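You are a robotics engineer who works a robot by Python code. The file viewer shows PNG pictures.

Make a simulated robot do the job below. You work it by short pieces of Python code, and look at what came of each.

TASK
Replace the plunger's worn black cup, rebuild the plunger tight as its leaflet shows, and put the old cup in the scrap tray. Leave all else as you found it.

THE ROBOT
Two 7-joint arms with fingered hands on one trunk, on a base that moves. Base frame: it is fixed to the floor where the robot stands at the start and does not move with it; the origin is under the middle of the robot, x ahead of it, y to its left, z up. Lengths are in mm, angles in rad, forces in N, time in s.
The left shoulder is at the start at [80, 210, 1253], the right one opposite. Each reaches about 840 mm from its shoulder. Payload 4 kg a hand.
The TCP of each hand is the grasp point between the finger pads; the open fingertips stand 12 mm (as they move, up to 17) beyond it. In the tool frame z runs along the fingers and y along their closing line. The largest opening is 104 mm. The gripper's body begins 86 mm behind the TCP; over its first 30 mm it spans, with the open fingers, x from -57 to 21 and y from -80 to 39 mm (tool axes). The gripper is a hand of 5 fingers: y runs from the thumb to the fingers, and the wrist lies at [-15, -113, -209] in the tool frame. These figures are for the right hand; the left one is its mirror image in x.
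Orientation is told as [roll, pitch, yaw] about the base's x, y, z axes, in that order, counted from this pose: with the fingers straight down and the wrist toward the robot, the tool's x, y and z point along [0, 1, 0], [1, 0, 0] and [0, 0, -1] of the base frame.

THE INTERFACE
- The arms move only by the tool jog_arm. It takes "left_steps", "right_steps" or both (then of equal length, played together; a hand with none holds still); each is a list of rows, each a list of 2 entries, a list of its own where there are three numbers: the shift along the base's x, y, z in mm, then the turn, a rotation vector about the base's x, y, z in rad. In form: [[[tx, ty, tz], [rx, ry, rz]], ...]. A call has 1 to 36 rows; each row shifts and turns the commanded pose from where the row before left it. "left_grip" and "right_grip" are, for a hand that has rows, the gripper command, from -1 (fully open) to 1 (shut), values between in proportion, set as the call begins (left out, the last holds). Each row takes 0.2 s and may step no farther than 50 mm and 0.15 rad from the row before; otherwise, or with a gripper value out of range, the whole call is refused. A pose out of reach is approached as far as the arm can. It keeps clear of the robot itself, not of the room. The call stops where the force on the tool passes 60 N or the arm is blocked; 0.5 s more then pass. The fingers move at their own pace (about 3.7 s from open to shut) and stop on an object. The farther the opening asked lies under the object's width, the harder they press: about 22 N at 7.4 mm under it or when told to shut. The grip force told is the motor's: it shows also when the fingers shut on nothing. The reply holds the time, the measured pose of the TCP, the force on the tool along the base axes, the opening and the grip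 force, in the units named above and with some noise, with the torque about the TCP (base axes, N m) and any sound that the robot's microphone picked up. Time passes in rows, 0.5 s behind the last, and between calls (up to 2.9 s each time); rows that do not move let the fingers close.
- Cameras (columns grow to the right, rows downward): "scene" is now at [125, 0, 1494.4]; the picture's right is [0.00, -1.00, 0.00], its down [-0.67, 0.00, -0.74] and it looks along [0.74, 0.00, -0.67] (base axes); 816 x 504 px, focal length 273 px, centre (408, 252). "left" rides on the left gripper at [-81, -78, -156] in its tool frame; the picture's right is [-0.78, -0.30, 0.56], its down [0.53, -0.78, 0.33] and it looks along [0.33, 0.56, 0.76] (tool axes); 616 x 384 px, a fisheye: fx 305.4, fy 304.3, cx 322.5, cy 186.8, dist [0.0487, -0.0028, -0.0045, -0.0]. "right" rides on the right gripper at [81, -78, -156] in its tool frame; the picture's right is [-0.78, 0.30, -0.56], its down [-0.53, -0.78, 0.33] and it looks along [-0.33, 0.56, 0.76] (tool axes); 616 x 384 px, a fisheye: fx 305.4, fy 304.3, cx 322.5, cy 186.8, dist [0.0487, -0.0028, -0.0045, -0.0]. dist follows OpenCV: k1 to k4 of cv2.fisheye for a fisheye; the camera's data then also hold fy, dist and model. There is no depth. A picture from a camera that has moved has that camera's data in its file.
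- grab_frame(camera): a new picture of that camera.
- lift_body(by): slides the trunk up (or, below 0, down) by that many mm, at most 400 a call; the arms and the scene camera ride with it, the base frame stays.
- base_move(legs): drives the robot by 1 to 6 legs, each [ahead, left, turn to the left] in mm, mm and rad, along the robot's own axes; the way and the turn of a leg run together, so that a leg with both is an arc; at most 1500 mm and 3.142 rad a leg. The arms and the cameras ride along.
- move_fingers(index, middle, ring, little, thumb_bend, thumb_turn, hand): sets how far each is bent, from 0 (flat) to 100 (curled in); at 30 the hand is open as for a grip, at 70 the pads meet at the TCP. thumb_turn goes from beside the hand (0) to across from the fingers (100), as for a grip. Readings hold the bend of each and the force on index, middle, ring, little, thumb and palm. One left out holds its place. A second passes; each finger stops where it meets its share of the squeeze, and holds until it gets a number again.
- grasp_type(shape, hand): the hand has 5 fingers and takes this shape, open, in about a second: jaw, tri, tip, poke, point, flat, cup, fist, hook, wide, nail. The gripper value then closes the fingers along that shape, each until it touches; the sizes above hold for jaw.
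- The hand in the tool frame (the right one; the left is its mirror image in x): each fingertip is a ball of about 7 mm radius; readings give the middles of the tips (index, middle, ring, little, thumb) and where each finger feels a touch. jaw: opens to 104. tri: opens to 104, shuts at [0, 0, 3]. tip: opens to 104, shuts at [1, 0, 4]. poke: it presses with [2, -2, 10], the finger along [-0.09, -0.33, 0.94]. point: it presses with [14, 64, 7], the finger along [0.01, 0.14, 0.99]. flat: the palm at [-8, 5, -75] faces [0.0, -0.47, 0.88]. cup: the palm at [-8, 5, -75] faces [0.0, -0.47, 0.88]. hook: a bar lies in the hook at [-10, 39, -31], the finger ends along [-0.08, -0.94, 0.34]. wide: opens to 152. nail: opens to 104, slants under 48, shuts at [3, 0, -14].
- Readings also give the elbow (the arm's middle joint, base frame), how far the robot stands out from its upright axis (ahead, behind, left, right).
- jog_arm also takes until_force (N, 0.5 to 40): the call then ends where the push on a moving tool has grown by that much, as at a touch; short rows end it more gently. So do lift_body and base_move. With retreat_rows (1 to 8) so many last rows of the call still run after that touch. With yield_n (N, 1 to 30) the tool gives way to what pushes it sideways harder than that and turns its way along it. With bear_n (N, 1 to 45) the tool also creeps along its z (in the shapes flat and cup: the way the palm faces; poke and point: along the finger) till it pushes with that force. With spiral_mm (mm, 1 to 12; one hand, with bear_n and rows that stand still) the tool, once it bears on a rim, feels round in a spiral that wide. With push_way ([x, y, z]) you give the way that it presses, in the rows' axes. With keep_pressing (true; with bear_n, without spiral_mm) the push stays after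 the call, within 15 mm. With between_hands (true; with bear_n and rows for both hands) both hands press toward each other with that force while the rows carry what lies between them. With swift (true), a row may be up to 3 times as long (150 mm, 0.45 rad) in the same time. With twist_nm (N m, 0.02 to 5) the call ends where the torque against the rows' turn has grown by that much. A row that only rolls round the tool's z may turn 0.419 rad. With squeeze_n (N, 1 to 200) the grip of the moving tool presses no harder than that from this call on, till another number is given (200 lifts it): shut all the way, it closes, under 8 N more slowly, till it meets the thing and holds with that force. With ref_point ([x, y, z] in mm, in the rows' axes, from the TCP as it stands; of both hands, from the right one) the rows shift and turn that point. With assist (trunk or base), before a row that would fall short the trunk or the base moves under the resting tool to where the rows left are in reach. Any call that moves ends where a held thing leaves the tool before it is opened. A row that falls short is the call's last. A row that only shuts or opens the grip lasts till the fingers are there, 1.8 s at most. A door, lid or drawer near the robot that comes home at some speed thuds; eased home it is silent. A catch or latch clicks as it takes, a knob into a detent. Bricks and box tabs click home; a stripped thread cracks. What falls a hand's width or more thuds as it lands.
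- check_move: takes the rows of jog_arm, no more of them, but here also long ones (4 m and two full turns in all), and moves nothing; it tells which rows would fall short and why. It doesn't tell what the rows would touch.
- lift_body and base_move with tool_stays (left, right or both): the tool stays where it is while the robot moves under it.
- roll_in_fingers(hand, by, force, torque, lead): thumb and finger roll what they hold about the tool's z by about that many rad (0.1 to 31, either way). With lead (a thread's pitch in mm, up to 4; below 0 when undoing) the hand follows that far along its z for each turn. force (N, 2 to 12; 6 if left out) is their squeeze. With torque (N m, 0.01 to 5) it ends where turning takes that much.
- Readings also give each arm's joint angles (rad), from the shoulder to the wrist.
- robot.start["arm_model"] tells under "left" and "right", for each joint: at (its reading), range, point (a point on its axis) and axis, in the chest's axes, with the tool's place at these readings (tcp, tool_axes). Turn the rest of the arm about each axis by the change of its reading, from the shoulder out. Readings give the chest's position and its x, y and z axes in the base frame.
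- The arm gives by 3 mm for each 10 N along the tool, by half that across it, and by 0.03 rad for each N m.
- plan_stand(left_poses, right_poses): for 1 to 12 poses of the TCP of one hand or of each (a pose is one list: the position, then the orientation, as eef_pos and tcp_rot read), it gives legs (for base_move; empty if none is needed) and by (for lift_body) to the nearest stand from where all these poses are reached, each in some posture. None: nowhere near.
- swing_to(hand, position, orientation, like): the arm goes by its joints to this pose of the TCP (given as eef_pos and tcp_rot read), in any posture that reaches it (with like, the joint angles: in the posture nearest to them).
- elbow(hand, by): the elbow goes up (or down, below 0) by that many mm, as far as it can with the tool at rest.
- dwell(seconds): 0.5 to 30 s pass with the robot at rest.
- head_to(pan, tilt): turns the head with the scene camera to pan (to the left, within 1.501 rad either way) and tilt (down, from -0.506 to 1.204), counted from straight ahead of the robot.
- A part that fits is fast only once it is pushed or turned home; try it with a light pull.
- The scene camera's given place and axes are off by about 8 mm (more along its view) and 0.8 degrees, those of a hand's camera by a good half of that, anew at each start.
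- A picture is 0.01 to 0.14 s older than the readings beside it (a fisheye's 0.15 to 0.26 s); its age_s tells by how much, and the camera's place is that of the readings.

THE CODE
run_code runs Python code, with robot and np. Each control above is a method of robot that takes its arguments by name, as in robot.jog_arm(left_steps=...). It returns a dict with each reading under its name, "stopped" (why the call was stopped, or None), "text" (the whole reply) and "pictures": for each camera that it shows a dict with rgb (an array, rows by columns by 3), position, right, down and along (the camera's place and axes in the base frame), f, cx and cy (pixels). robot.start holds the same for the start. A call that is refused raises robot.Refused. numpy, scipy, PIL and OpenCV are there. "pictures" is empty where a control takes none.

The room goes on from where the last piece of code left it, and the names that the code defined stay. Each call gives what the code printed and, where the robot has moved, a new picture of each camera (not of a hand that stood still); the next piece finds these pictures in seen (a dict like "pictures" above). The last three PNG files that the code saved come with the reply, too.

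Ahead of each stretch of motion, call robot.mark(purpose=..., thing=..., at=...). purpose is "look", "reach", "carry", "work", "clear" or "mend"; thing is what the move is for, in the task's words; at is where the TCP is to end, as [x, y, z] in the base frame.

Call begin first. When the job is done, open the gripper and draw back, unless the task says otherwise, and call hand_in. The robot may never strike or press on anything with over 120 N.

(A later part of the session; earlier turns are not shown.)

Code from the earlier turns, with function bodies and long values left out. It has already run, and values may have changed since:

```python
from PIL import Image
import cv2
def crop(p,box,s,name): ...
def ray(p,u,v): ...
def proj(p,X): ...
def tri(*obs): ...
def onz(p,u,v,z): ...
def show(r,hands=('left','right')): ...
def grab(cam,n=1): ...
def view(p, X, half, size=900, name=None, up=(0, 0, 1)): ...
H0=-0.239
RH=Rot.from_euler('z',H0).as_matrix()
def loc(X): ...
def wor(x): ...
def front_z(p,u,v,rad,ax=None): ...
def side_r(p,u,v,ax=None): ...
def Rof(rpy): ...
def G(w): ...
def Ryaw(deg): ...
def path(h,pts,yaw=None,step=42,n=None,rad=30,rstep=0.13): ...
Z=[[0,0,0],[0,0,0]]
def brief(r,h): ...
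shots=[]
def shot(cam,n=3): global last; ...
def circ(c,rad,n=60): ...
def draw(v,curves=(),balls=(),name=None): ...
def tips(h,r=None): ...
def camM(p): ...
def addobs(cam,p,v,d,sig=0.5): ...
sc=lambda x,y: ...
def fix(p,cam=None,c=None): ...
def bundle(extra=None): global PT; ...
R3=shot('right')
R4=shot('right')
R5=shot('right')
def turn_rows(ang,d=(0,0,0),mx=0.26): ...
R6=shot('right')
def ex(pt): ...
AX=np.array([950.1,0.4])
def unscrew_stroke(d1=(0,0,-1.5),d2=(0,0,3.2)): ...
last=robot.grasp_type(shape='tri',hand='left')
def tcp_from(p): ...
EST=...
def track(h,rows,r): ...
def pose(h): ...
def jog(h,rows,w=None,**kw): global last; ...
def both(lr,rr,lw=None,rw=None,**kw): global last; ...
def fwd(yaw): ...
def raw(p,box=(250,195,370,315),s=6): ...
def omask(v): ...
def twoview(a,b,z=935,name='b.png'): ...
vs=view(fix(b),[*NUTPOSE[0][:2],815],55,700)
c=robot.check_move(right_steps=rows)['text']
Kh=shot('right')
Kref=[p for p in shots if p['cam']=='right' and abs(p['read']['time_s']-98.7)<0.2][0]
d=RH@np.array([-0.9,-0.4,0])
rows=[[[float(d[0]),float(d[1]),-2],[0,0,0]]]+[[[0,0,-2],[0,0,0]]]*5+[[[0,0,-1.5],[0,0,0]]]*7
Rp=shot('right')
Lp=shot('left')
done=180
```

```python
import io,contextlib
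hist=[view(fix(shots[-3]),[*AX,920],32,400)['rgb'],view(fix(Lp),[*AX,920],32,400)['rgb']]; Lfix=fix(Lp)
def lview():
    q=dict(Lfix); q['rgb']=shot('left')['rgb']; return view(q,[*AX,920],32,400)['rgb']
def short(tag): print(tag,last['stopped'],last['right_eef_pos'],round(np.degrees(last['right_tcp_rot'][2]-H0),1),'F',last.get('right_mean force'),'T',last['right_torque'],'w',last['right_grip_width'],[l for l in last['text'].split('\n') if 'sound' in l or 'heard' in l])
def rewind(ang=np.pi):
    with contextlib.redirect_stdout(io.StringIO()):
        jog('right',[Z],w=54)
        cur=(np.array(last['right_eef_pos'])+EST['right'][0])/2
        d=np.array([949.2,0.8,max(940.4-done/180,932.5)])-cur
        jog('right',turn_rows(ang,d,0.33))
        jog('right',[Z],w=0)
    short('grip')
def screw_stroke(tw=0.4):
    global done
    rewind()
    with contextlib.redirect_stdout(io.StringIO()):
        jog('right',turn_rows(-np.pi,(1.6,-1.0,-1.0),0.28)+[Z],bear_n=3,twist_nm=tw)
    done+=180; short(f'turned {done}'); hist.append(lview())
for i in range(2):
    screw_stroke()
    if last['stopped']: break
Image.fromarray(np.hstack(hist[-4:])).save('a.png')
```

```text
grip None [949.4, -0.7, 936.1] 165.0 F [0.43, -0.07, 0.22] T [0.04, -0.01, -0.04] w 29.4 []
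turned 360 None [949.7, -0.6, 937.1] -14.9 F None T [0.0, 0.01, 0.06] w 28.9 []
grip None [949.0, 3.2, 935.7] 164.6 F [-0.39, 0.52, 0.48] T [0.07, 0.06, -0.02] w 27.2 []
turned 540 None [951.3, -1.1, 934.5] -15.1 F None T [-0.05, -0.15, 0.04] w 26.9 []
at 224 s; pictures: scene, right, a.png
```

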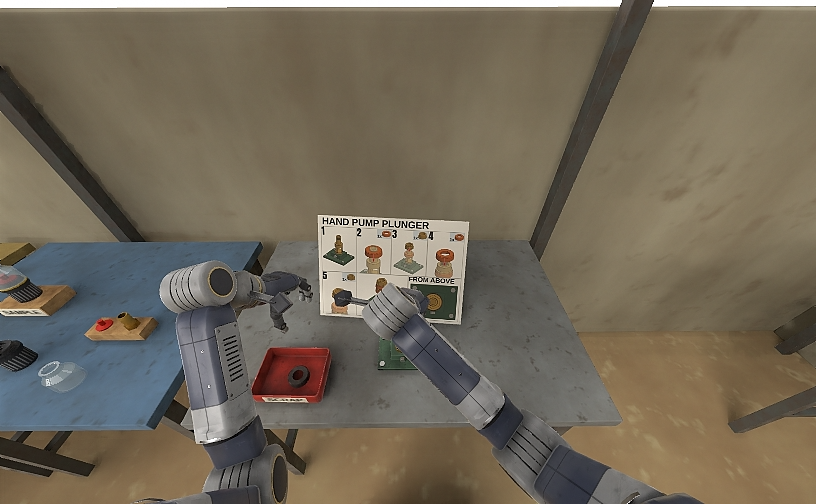

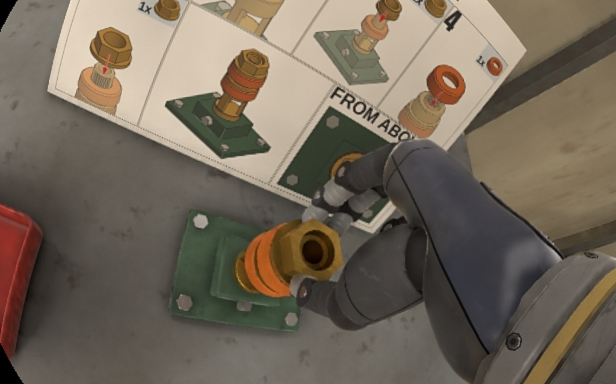

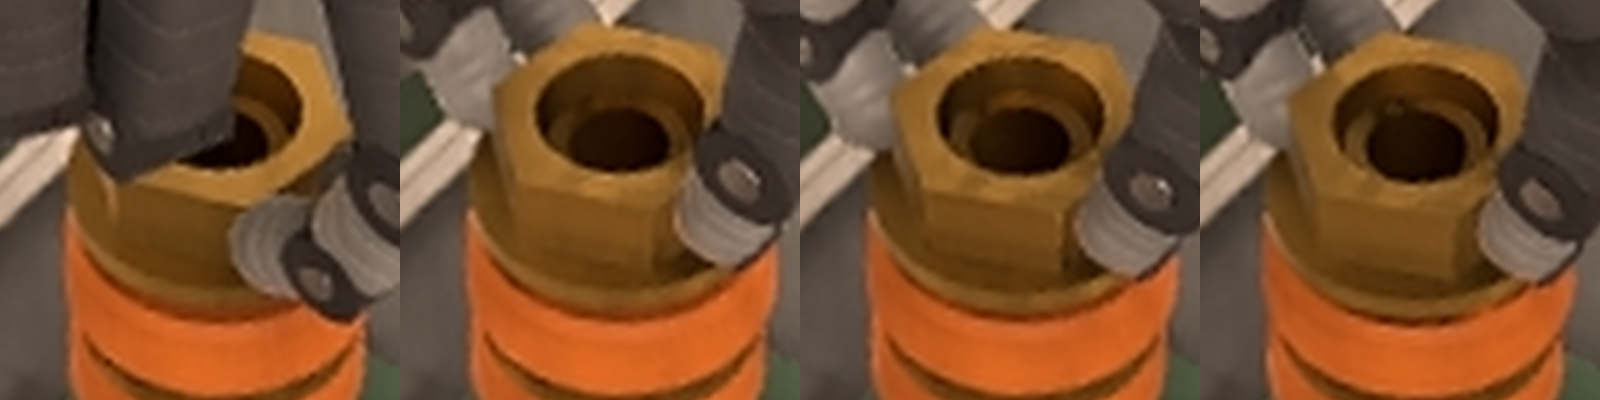

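```python
def rewind(ang=np.pi):
    with contextlib.redirect_stdout(io.StringIO()):
        jog('right',[Z],w=54)
        cur=EST['right'][0]
        d=np.array([949.2,0.9,max(941.4-done/180,933.8)])-cur
        jog('right',turn_rows(ang,d,0.33))
        jog('right',[Z],w=0)
    short('grip')
for i in range(4):
    screw_stroke()
    if last['stopped']: break
Image.fromarray(np.hstack(hist[-4:])).save('a.png')
```

```text
grip None [948.1, 1.2, 937.1] 164.7 F [-0.6, 0.35, 0.21] T [-0.01, 0.02, 0.02] w 27.1 []
turned 720 None [951.0, -1.4, 935.8] -15.1 F None T [0.02, 0.0, 0.04] w 26.5 []
grip None [948.5, 3.4, 935.1] 164.8 F [0.52, 0.18, 1.0] T [0.06, 0.1, -0.03] w 28.0 []
turned 900 None [950.5, -2.1, 934.5] -15.2 F None T [-0.04, -0.11, 0.03] w 26.9 []
grip None [947.9, 3.1, 933.4] 165.0 F [-0.24, 0.01, 0.12] T [0.02, 0.06, -0.04] w 27.6 []
turned 1080 None [951.1, -2.3, 934.1] -15.4 F None T [-0.15, -0.1, 0.02] w 27.0 []
grip None [947.6, 4.2, 932.7] 164.9 F [-0.25, 0.37, 0.29] T [0.11, 0.09, -0.04] w 28.5 []
turned 1260 None [950.0, -2.9, 932.0] -15.4 F None T [-0.06, -0.11, 0.05] w 28.5 []
at 265 s; pictures: scene, right, a.png
```

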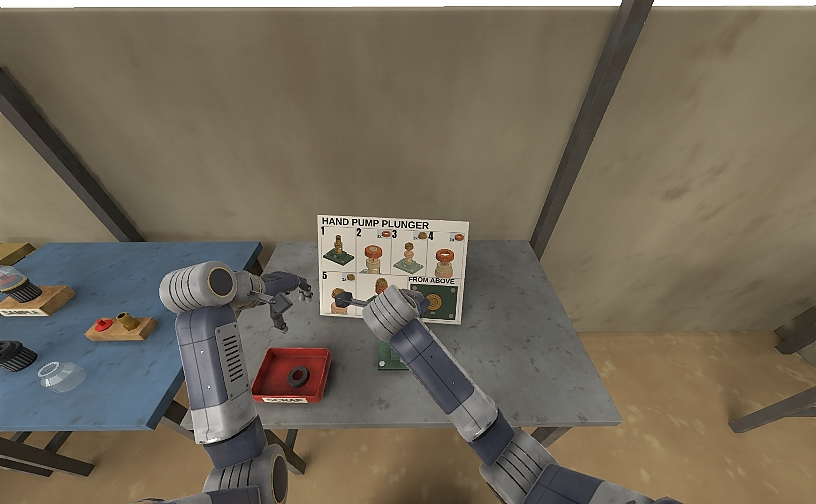

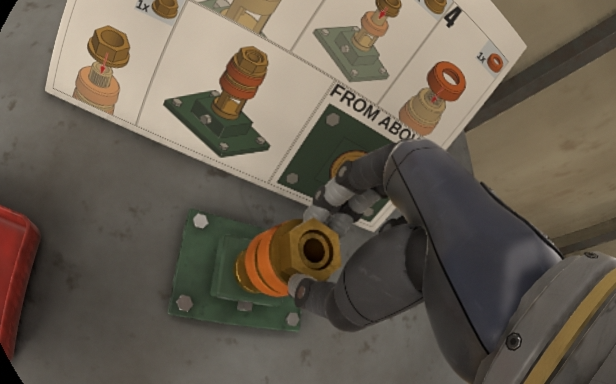

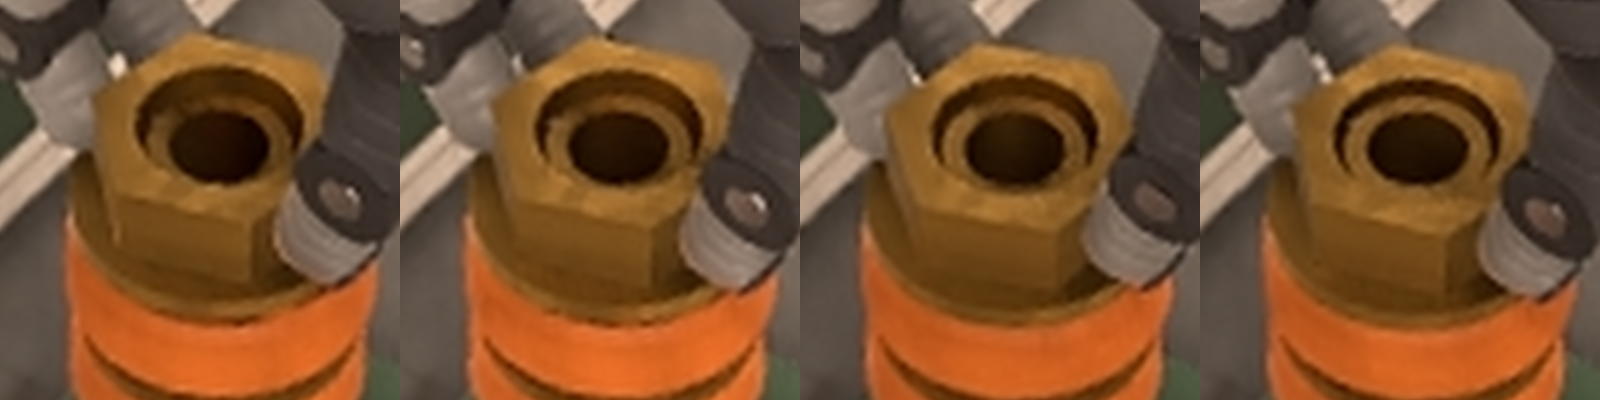

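```python
jog('right',[Z],w=54)
jog('right',turn_rows(np.pi,(-0.3,1.0,1.2),0.33))
jog('right',[Z],w=0)
jog('right',turn_rows(-np.pi,(0.8,-0.3,-1.0),0.18)+[Z,Z],bear_n=3,twist_nm=0.3)
Rp=shot('right'); Lp=shot('left'); twoview(Rp,Lp,920,'a.png')
```

```text
[right] t=266.9 stop=None pos=[950.5, -4.5, 932.4] loc=[503.2  16.4 932.4] rot=[0.009, -0.014, -0.51] yaw=-15.5
   F=[0.1, 0.6, -0.5] T=[0.0, -0.02, -0.02] w=54.0 gf=0.1 ff=[0.1, 0.1, 0.0, 0.0, 0.1, 0.0]
   tips=[[8.9, 34.0, 3.9], [-7.9, 33.8, 3.7], [-25.3, -7.0, -56.1], [-37.4, -8.2, -62.2], [0.0, -35.5, 2.7]]
    right_mean force [0.12, -0.3, -0.27]
    right joints allow a turn about the tool's z of [2.094, -3.491]
   est [950.153  -1.344 932.568]
[right] t=269.9 stop=None pos=[949.4, 2.7, 929.7] loc=[500.4  23.1 929.7] rot=[0.003, -0.002, 2.641] yaw=165.0
   F=[0.2, -0.3, 0.1] T=[0.02, 0.02, 0.0] w=53.7 gf=0.1 ff=[0.0, 0.0, 0.1, 0.0, 0.0, 0.0]
   tips=[[8.9, 34.0, 3.9], [-7.9, 33.8, 3.7], [-25.2, -7.2, -54.8], [-35.7, -8.6, -62.1], [0.0, -34.3, 2.1]]
    right joints allow a turn about the tool's z of [5.236, -0.349]
!! right off by [-0.453  3.044 -4.068]
   est [949.4   2.7 929.7]
[right] t=271.4 stop=None pos=[947.2, 4.9, 932.1] loc=[497.8  24.7 932.1] rot=[0.001, -0.002, 2.64] yaw=165.0
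   F=[-2.5, 0.5, 3.4] T=[0.02, 0.13, -0.05] w=32.4 gf=8.5 ff=[6.0, 2.4, 0.1, 0.0, 4.6, 0.1]
   tips=[[8.8, 18.9, 3.9], [-8.8, 20.8, 4.4], [-24.9, -6.9, -58.3], [-36.2, -8.3, -64.3], [-0.2, -28.3, 3.2]]
    right_mean force [-0.89, 0.45, 1.11]
    right_touch [[8.7, 15.1, 7.3], [-4.3, 19.6, 10.0], None, None, [-0.4, -23.4, 4.5]]
    right joints allow a turn about the tool's z of [5.236, -0.349]
   est [948.533   3.567 930.645]
[right] t=275.8 stop=None pos=[950.9, -3.7, 931.8] loc=[503.4  17.3 931.8] rot=[-0.002, -0.019, -0.506] yaw=-15.3
   F=[7.6, -9.4, 2.2] T=[-0.16, -0.26, 0.07] w=25.9 gf=21.8 ff=[17.9, 13.4, 0.1, 0.1, 18.0, 0.1]
   tips=[[7.7, 20.2, 4.9], [-8.5, 22.4, 5.2], [-24.6, -5.9, -64.8], [-37.0, -6.0, -69.4], [0.5, -26.1, 3.0]]
    right_mean force [6.92, -9.57, 2.95]
    right_touch [[8.3, 15.6, 4.7], [-5.3, 19.8, 11.9], None, None, [-0.2, -21.1, 2.5]]
    right joints allow a turn about the tool's z of [2.094, -3.491]
!! right off by [ 1.567 -6.967  2.155]
   est [950.9  -3.7 931.8]
at 276 s; pictures: scene, a.png
```

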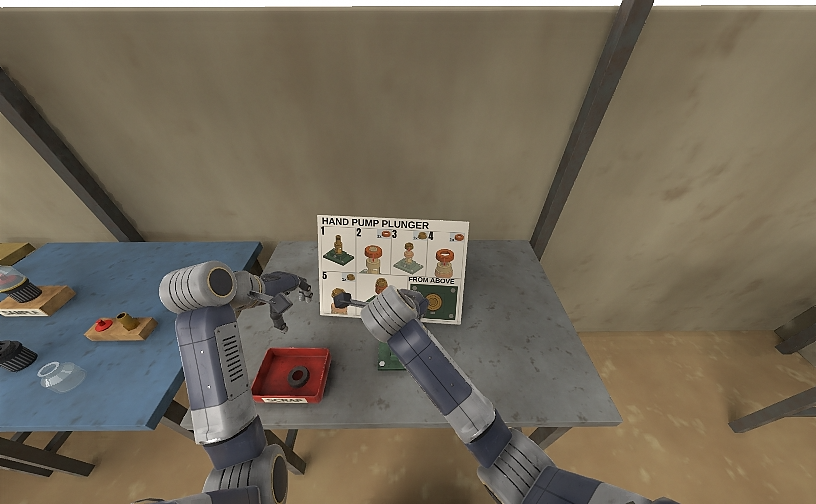

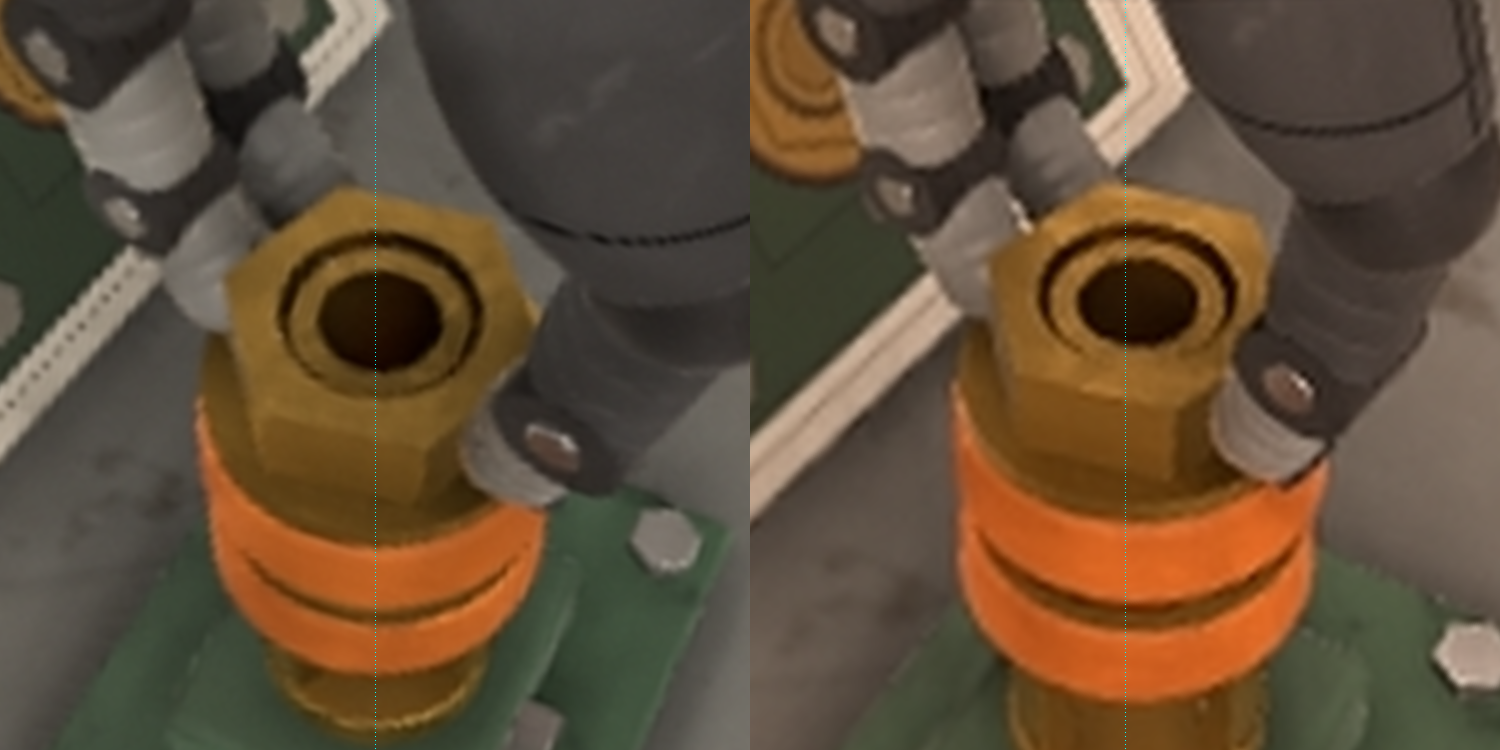

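```python
done=1440
jog('right',[Z],w=54)
jog('right',turn_rows(np.pi,(0.5,-2.4,2.3),0.33)+[Z])
b=shot('right'); vs=view(fix(b),[*AX,925],50,700); draw(vs,[circ([*(tcp_from(b)[:2]-fwd(165)*0.8),934],12.8)],tips('right'),'a.png'); print(tcp_from(b))
```

```text
[right] t=278.1 stop=None pos=[950.8, -3.7, 931.9] loc=[503.3  17.2 931.9] rot=[-0.004, -0.023, -0.508] yaw=-15.4
   F=[-1.4, 0.9, -0.1] T=[0.03, -0.03, -0.02] w=54.5 gf=0.1 ff=[0.0, 0.1, 0.0, 0.0, 0.1, 0.0]
   tips=[[9.2, 33.2, 4.6], [-9.3, 35.2, 4.0], [-24.8, -7.1, -55.9], [-37.2, -7.9, -63.6], [0.3, -36.1, 4.1]]
    right_mean force [0.25, -0.19, -0.08]
    right joints allow a turn about the tool's z of [2.094, -3.316]
   est [950.861  -3.7   931.839]
[right] t=280.8 stop=None pos=[949.3, 1.8, 931.6] loc=[500.6  22.2 931.6] rot=[0.006, -0.006, 2.648] yaw=165.4
   F=[0.0, 0.5, 0.4] T=[0.03, 0.01, 0.01] w=54.5 gf=0.1 ff=[0.0, 0.0, 0.0, 0.0, 0.0, 0.0]
   tips=[[9.2, 33.2, 4.6], [-9.3, 35.2, 4.0], [-24.9, -6.7, -54.8], [-35.6, -7.3, -61.9], [0.3, -36.1, 4.1]]
    right joints allow a turn about the tool's z of [5.236, -0.349]
!! right off by [-2.061  7.9   -2.539]
   est [949.3   1.8 931.6]
[948.627   3.705 931.68 ]
at 281 s; pictures: scene, right, a.png
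```

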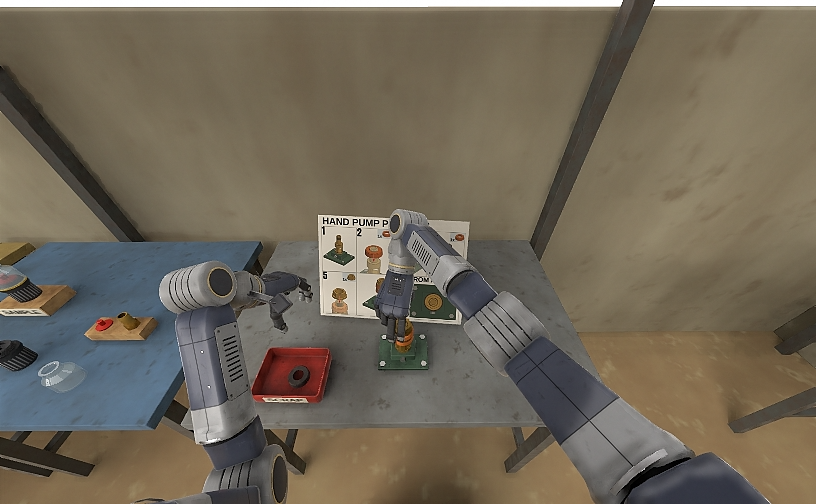

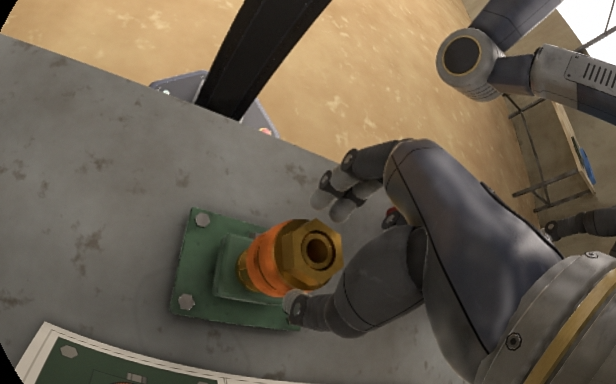

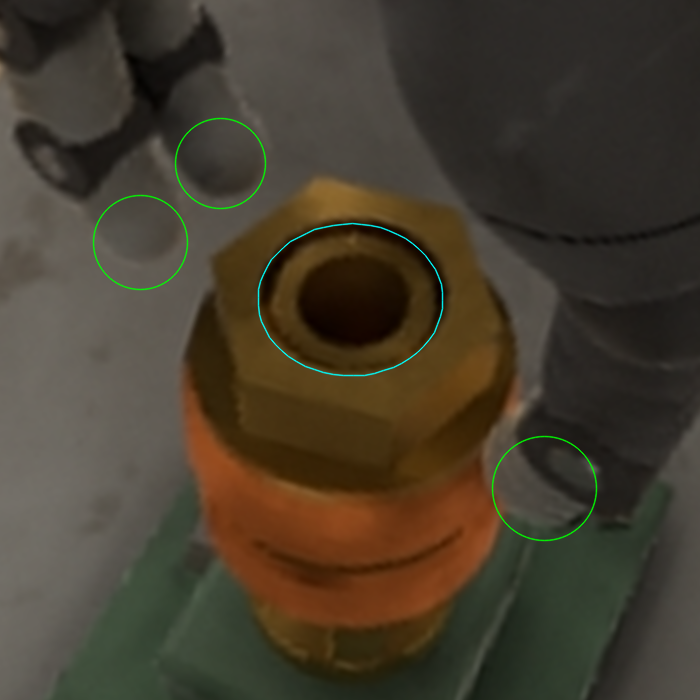

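```python
jog('right',[[[0.5,-0.6,1.2],[0,0,0]]]+[Z]*6,w=0)
jog('right',turn_rows(-np.pi,(0.8,-0.6,-1.0),0.11),bear_n=3,twist_nm=0.3)
Rp=shot('right'); Lp=shot('left'); twoview(Rp,Lp,920,'a.png')
```

```text
[right] t=282.7 stop=None pos=[950.1, 1.1, 932.4] loc=[501.5  21.7 932.4] rot=[0.007, -0.008, 2.642] yaw=165.1
   F=[-1.4, -0.3, 1.2] T=[0.15, 0.16, -0.06] w=30.6 gf=22.3 ff=[8.9, 12.0, 0.0, 0.1, 20.2, 0.0]
   tips=[[8.2, 22.4, 3.4], [-8.1, 24.4, 4.7], [-24.3, -7.3, -60.1], [-35.3, -7.1, -66.1], [-0.1, -23.0, 3.2]]
    right_mean force [-0.71, 0.18, 0.25]
    right_touch [[8.6, 17.7, 4.3], [-4.1, 22.4, 11.2], None, None, [0.0, -19.9, 3.3]]
    right joints allow a turn about the tool's z of [5.236, -0.349]
   est [949.918   1.161 932.642]
[right] t=285.6 stop=stopped in row 9 (right hand): the torque grew by the amount asked; the commanded pose is now the measured one pos=[948.1, 1.0, 931.2] loc=[499.6  21.2 931.2] rot=[0.007, -0.008, 1.818] yaw=117.9
   F=[1.2, 2.0, -0.3] T=[0.14, 0.08, 0.26] w=28.9 gf=21.8 ff=[8.9, 11.4, 0.0, 0.0, 19.1, 0.1]
   tips=[[9.2, 20.8, 4.4], [-8.1, 24.4, 4.7], [-24.8, -4.6, -66.6], [-37.4, -4.9, -69.8], [-2.1, -24.1, 3.0]]
    right_touch [[7.8, 15.6, 3.6], [-4.0, 22.4, 12.0], None, None, [-2.1, -18.7, 2.7]]
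    right joints allow a turn about the tool's z of [4.363, -1.047]
    stopped in row 9 (right hand) the torque grew by the amount asked; the commanded pose is now the measured one
   est [948.1   1.  931.2]
at 286 s; pictures: scene, right, a.png
```

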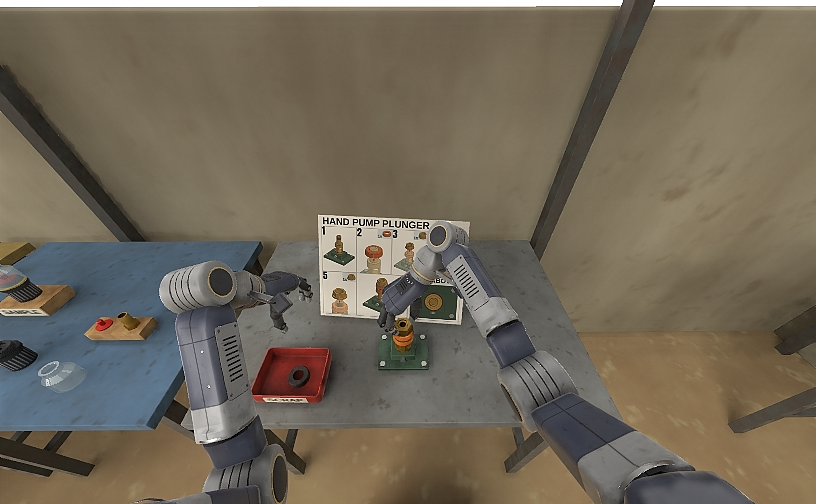

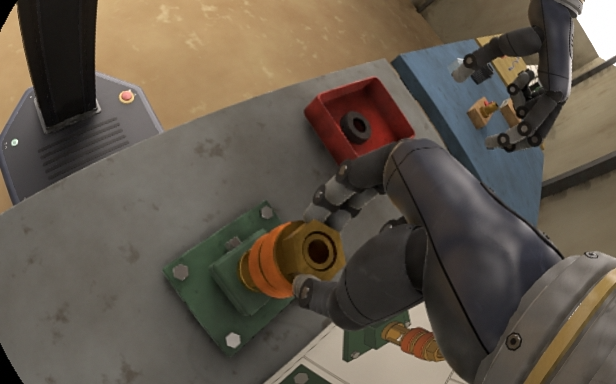

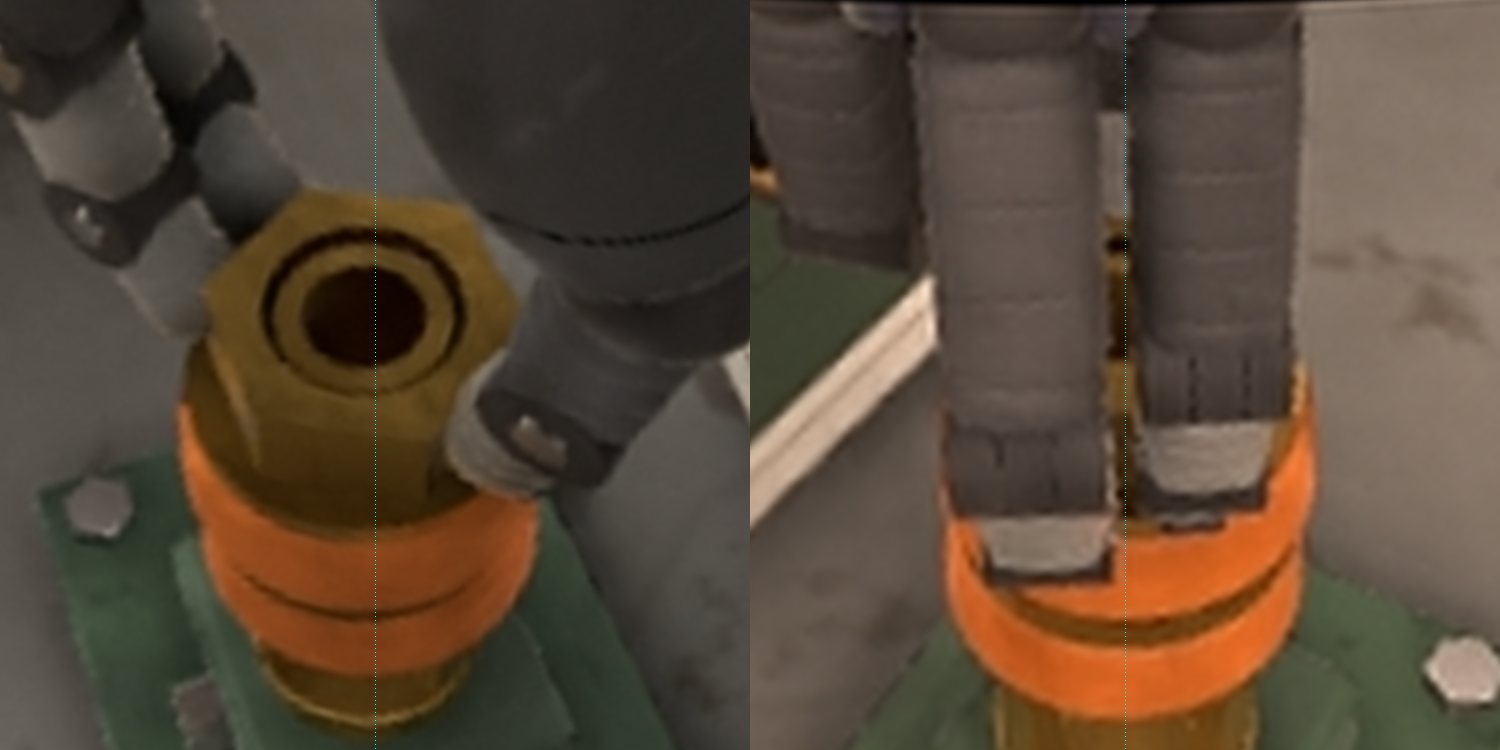

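```python
def topdown(p,z=934,half=30,size=500,cam=None):
    q=fix(p,cam); g=(np.arange(size)+.5-size/2)*2*half/size
    vv,uu=np.meshgrid(-g,-g)
    W=np.array([*AX,z])+(RH@np.stack([uu.ravel(),vv.ravel(),0*uu.ravel()])).T
    m=(proj(q,W)-0.5).reshape(size,size,2).astype(np.float32)
    im=cv2.remap(p['rgb'],m[...,0],m[...,1],cv2.INTER_LANCZOS4)
    return np.clip(im.astype(float)*(120/np.percentile(im,75)),0,255).astype(np.uint8)
T0=Rp
jog('right',[[[0,0,0],[0,0,-0.025]]]*8,bear_n=3,twist_nm=0.3)
T1=shot('right')
Image.fromarray(np.hstack([topdown(p) for p in (R3,T0,T1)])).save('a.png')
```

```text
[right] t=288.0 stop=None pos=[951.0, 1.5, 930.7] loc=[502.3  22.3 930.7] rot=[0.006, -0.006, 1.622] yaw=106.6
   F=[5.6, -0.2, 2.3] T=[0.13, 0.04, 0.43] w=28.3 gf=22.2 ff=[9.0, 9.7, 0.0, 0.0, 21.2, 0.1]
   tips=[[9.2, 20.8, 4.4], [-9.7, 23.3, 4.1], [-24.8, -4.6, -66.6], [-37.4, -4.9, -69.8], [-0.5, -23.6, 3.1]]
    right_touch [[8.7, 19.2, 7.3], [-6.6, 20.8, 10.3], None, None, [-0.9, -19.4, 3.1]]
    right joints allow a turn about the tool's z of [4.189, -1.222]
   est [949.651   1.267 930.933]
at 288 s; pictures: scene, right, a.png
```

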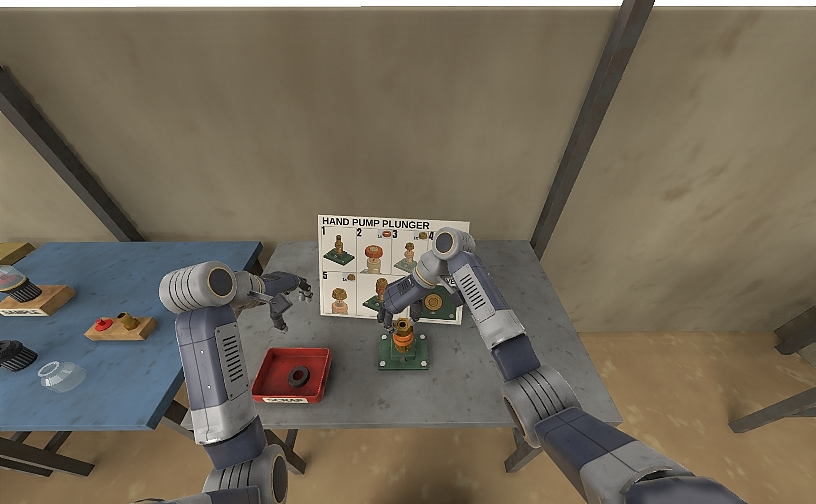

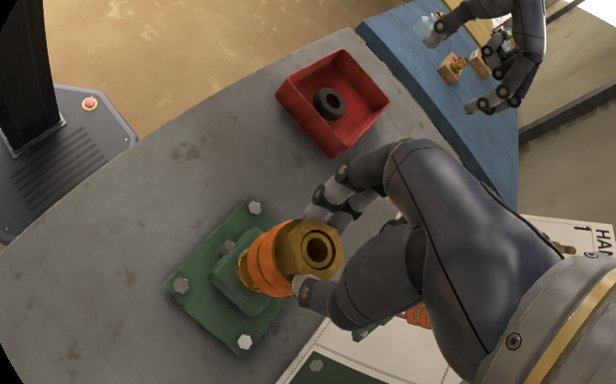

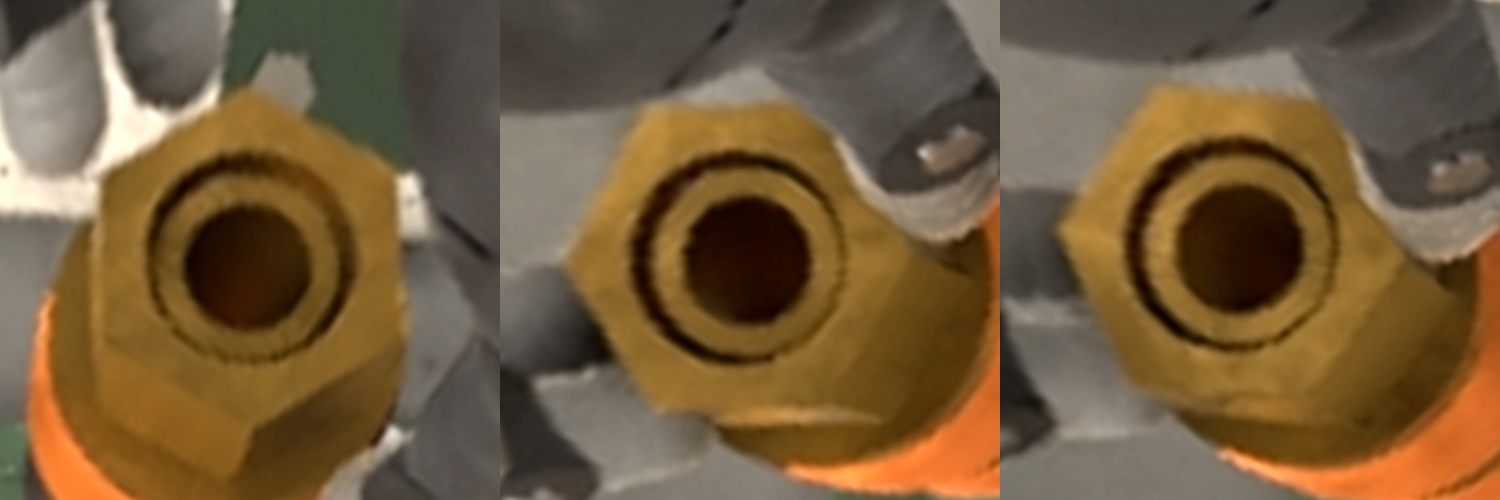

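```python
jog('right',[[[0.12,0,0],[0,0,-0.025]]]*8,bear_n=3,twist_nm=0.25)
T2=shot('right')
Image.fromarray(np.hstack([topdown(p) for p in (T0,T1,T2)])).save('a.png')
```

```text
[right] t=289.9 stop=None pos=[953.6, -0.1, 931.7] loc=[505.2  21.4 931.7] rot=[0.003, -0.007, 1.428] yaw=95.5
   F=[8.1, -0.5, 2.3] T=[0.13, 0.03, 0.54] w=28.2 gf=22.3 ff=[11.2, 9.2, 0.0, 0.1, 22.4, 0.0]
   tips=[[9.2, 20.8, 4.4], [-9.7, 23.3, 4.1], [-24.8, -4.6, -66.6], [-37.4, -4.9, -69.8], [-1.3, -23.0, 3.0]]
    right_touch [[6.2, 20.7, 8.3], [-6.3, 21.2, 12.3], None, None, [-0.6, -18.5, 3.2]]
    right joints allow a turn about the tool's z of [4.014, -1.396]
   est [951.826   0.712 931.245]
at 290 s; pictures: scene, right, a.png
```

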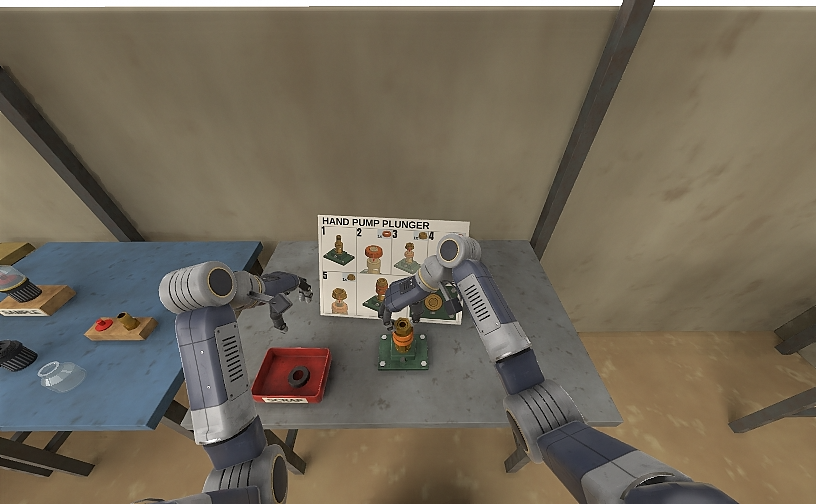

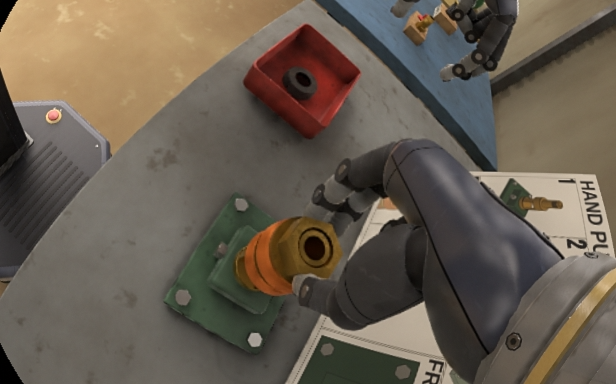

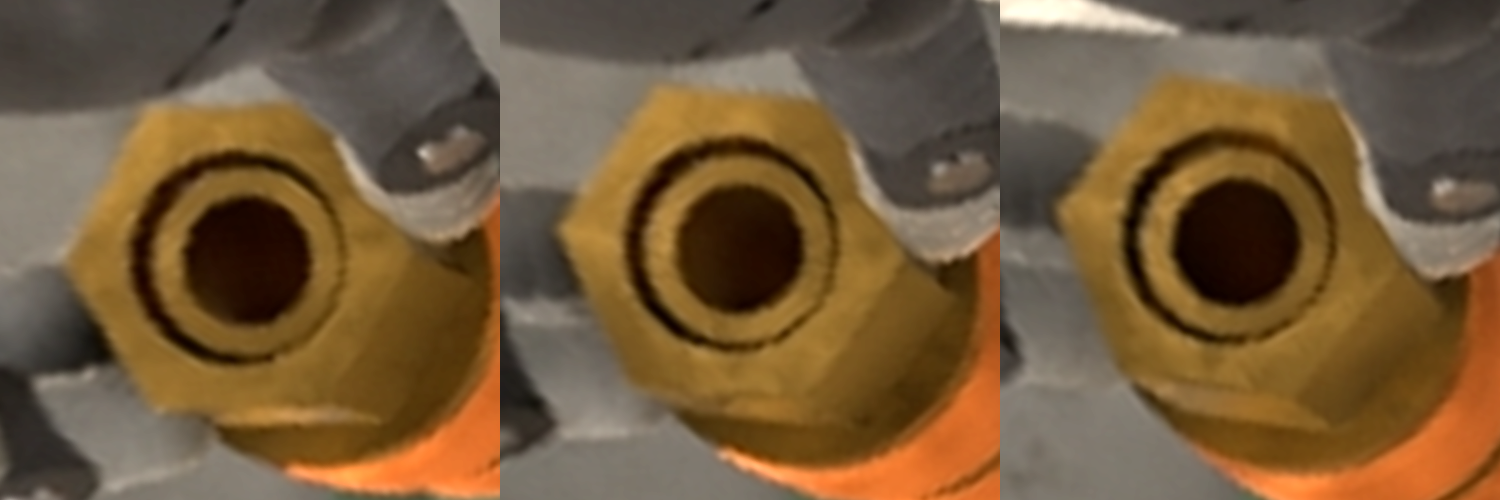

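```python
robot.mark(purpose='clear',thing='plunger nut',at=[951.,0.5,932.])
jog('right',[Z],w=58)
T3=shot('right')
Image.fromarray(np.hstack([topdown(p) for p in (R3,T2,T3)])).save('a.png'); print(last['text'][-700:])
```

```text
[right] t=292.8 stop=None pos=[954.6, -0.7, 932.0] loc=[506.3  21.1 932. ] rot=[0.006, -0.009, 1.456] yaw=97.1
   F=[0.3, 0.1, 1.1] T=[0.03, 0.0, 0.03] w=57.8 gf=0.1 ff=[0.0, 0.1, 0.0, 0.1, 0.1, 0.0]
   tips=[[8.7, 36.4, 3.5], [-9.4, 35.8, 3.7], [-24.5, -7.0, -55.4], [-35.4, -7.5, -63.0], [-0.5, -37.4, 2.7]]
    right_mean force [0.6, 0.38, -0.04]
    right joints allow a turn about the tool's z of [3.84, -1.396]
   est [952.818   0.207 931.515]
ht_shape: tri
right_bend: [47.0, 48.0, 95.0, 97.0, 48.0, 100.0]
right_finger forces: [0.0, 0.1, 0.0, 0.1, 0.1, 0.0]
right_fingertips: [[8.7, 36.4, 3.5], [-9.4, 35.8, 3.7], [-24.5, -7.0, -55.4], [-35.4, -7.5, -63.0], [-0.5, -37.4, 2.7]]
right_joint angles: [-0.065, 0.785, -0.337, 1.141, 0.881, -1.672, -1.169]
right_elbow: [679.4, -162.5, 1029.5]
right joints allow a turn about the tool's z of: [3.84, -1.396]
trunk travel left (down, up): [-629.0, 211.0]
robot x, y, heading: [457.8, 98.7, -0.239]
stands out: [589.0, 270.0, 349.0, 278.0]
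chest position: [460.8, 101.5, 1254.4]
chest axes: [[0.9716, -0.2368, -0.0027], [0.2368, 0.9716, -0.0005], [0.0028, -0.0001, 1.0]]
head pan, tilt: [0.0, 0.728]
at 293 s; pictures: scene, right, a.png
```

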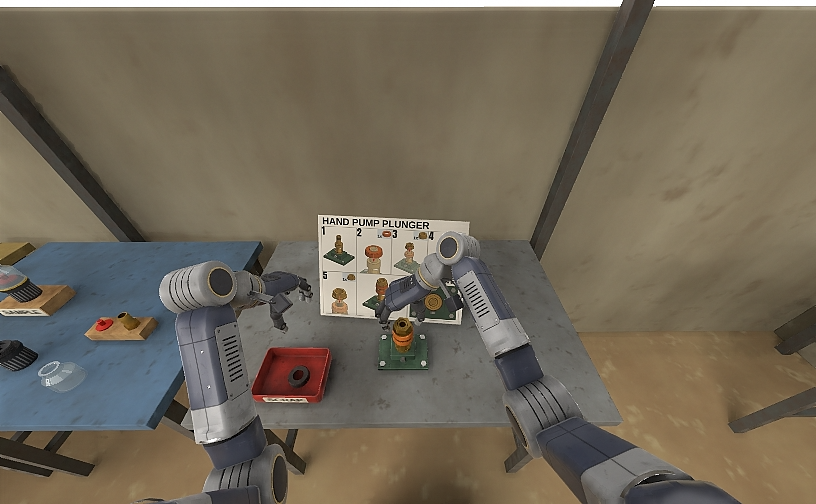

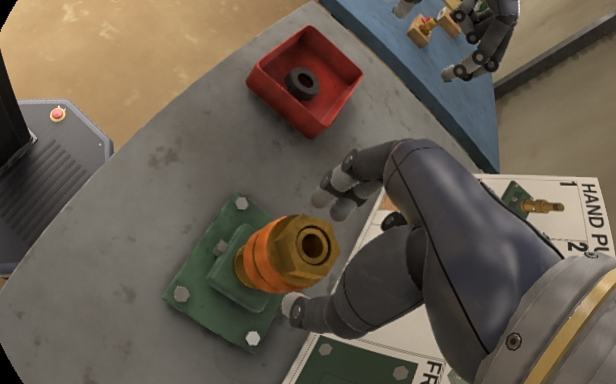

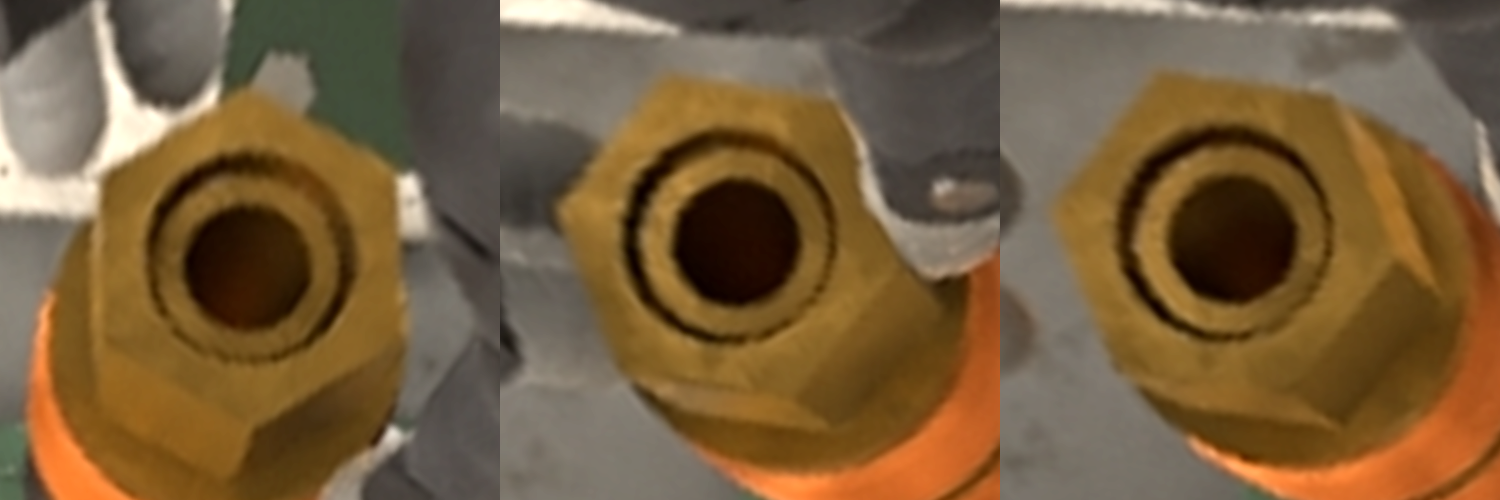

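```python
def hand_top(p,half=24,size=480):
    # top-down view turned so that the camera lies toward the bottom, centred on the stem bore
    q=fix(p); c=np.array([*AX,934.])
    for it in range(3):
        a=c-q['position']; a[2]=0; a/=np.linalg.norm(a); rt=np.array([a[1],-a[0],0])
        g=(np.arange(size)+.5-size/2)*2*half/size; xx,yy=np.meshgrid(g,-g)
        W=c+xx.ravel()[:,None]*rt+yy.ravel()[:,None]*a
        m=(proj(q,W)-0.5).reshape(size,size,2).astype(np.float32)
        im=cv2.remap(p['rgb'],m[...,0],m[...,1],cv2.INTER_LANCZOS4).astype(float)
        gch=im[...,1]; rr=np.hypot(xx,yy); th=(np.median(gch[rr<4])+np.median(gch[(rr>14.5)&(rr<16.5)]))/2
        n,lab=cv2.connectedComponents((gch<th).astype(np.uint8)); mk=lab==lab[size//2,size//2]
        c=c+xx[mk].mean()*rt+yy[mk].mean()*a
    im=im*(110/np.median(gch[(rr>14.5)&(rr<16.5)]))
    return np.clip(im,0,255).astype(np.uint8),im[:,size//2-25:size//2+25,1].mean(1),-g
R1440=[p for p in shots if p['cam']=='right' and abs(p['read']['time_s']-280.8)<0.2][0]
lst=[('R3',R3),('R4',R4),('R5 +11',R5),('R6 +135',R6),('1440',R1440),('T0',T0),('T2',T2),('T3',T3)]
ims=[]
for n,p in lst:
    im,pr,y=hand_top(p); ims.append(im)
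    w=(y>9)&(y<14); k=np.clip(100-pr[w],0,None); w2=(y<-9)&(y>-14.5); k2=np.clip(np.percentile(pr[w2],70)-pr[w2],0,None)
    print(n,'far gap centre %.2f width %.2f near %.2f'%((k*y[w]).sum()/k.sum(),k.sum()/850,(k2**2*y[w2]).sum()/(k2**2).sum()))
Image.fromarray(np.vstack([np.hstack(ims[:4]),np.hstack(ims[4:])])).save('a.png')
Image.fromarray(np.hstack([topdown(p) for p in (R4,R5,R6)])).save('b.png')
```

```text
R3 far gap centre 12.31 width 1.47 near -10.59
R4 far gap centre 12.63 width 1.67 near -10.60
R5 +11 far gap centre 12.74 width 1.45 near -10.75
R6 +135 far gap centre 11.94 width 2.37 near -10.19
1440 far gap centre 12.55 width 2.01 near -10.46
T0 far gap centre 12.58 width 2.24 near -11.17
T2 far gap centre 12.70 width 2.17 near -10.79
T3 far gap centre 12.78 width 2.13 near -10.51
at 293 s; pictures: a.png, b.png
```

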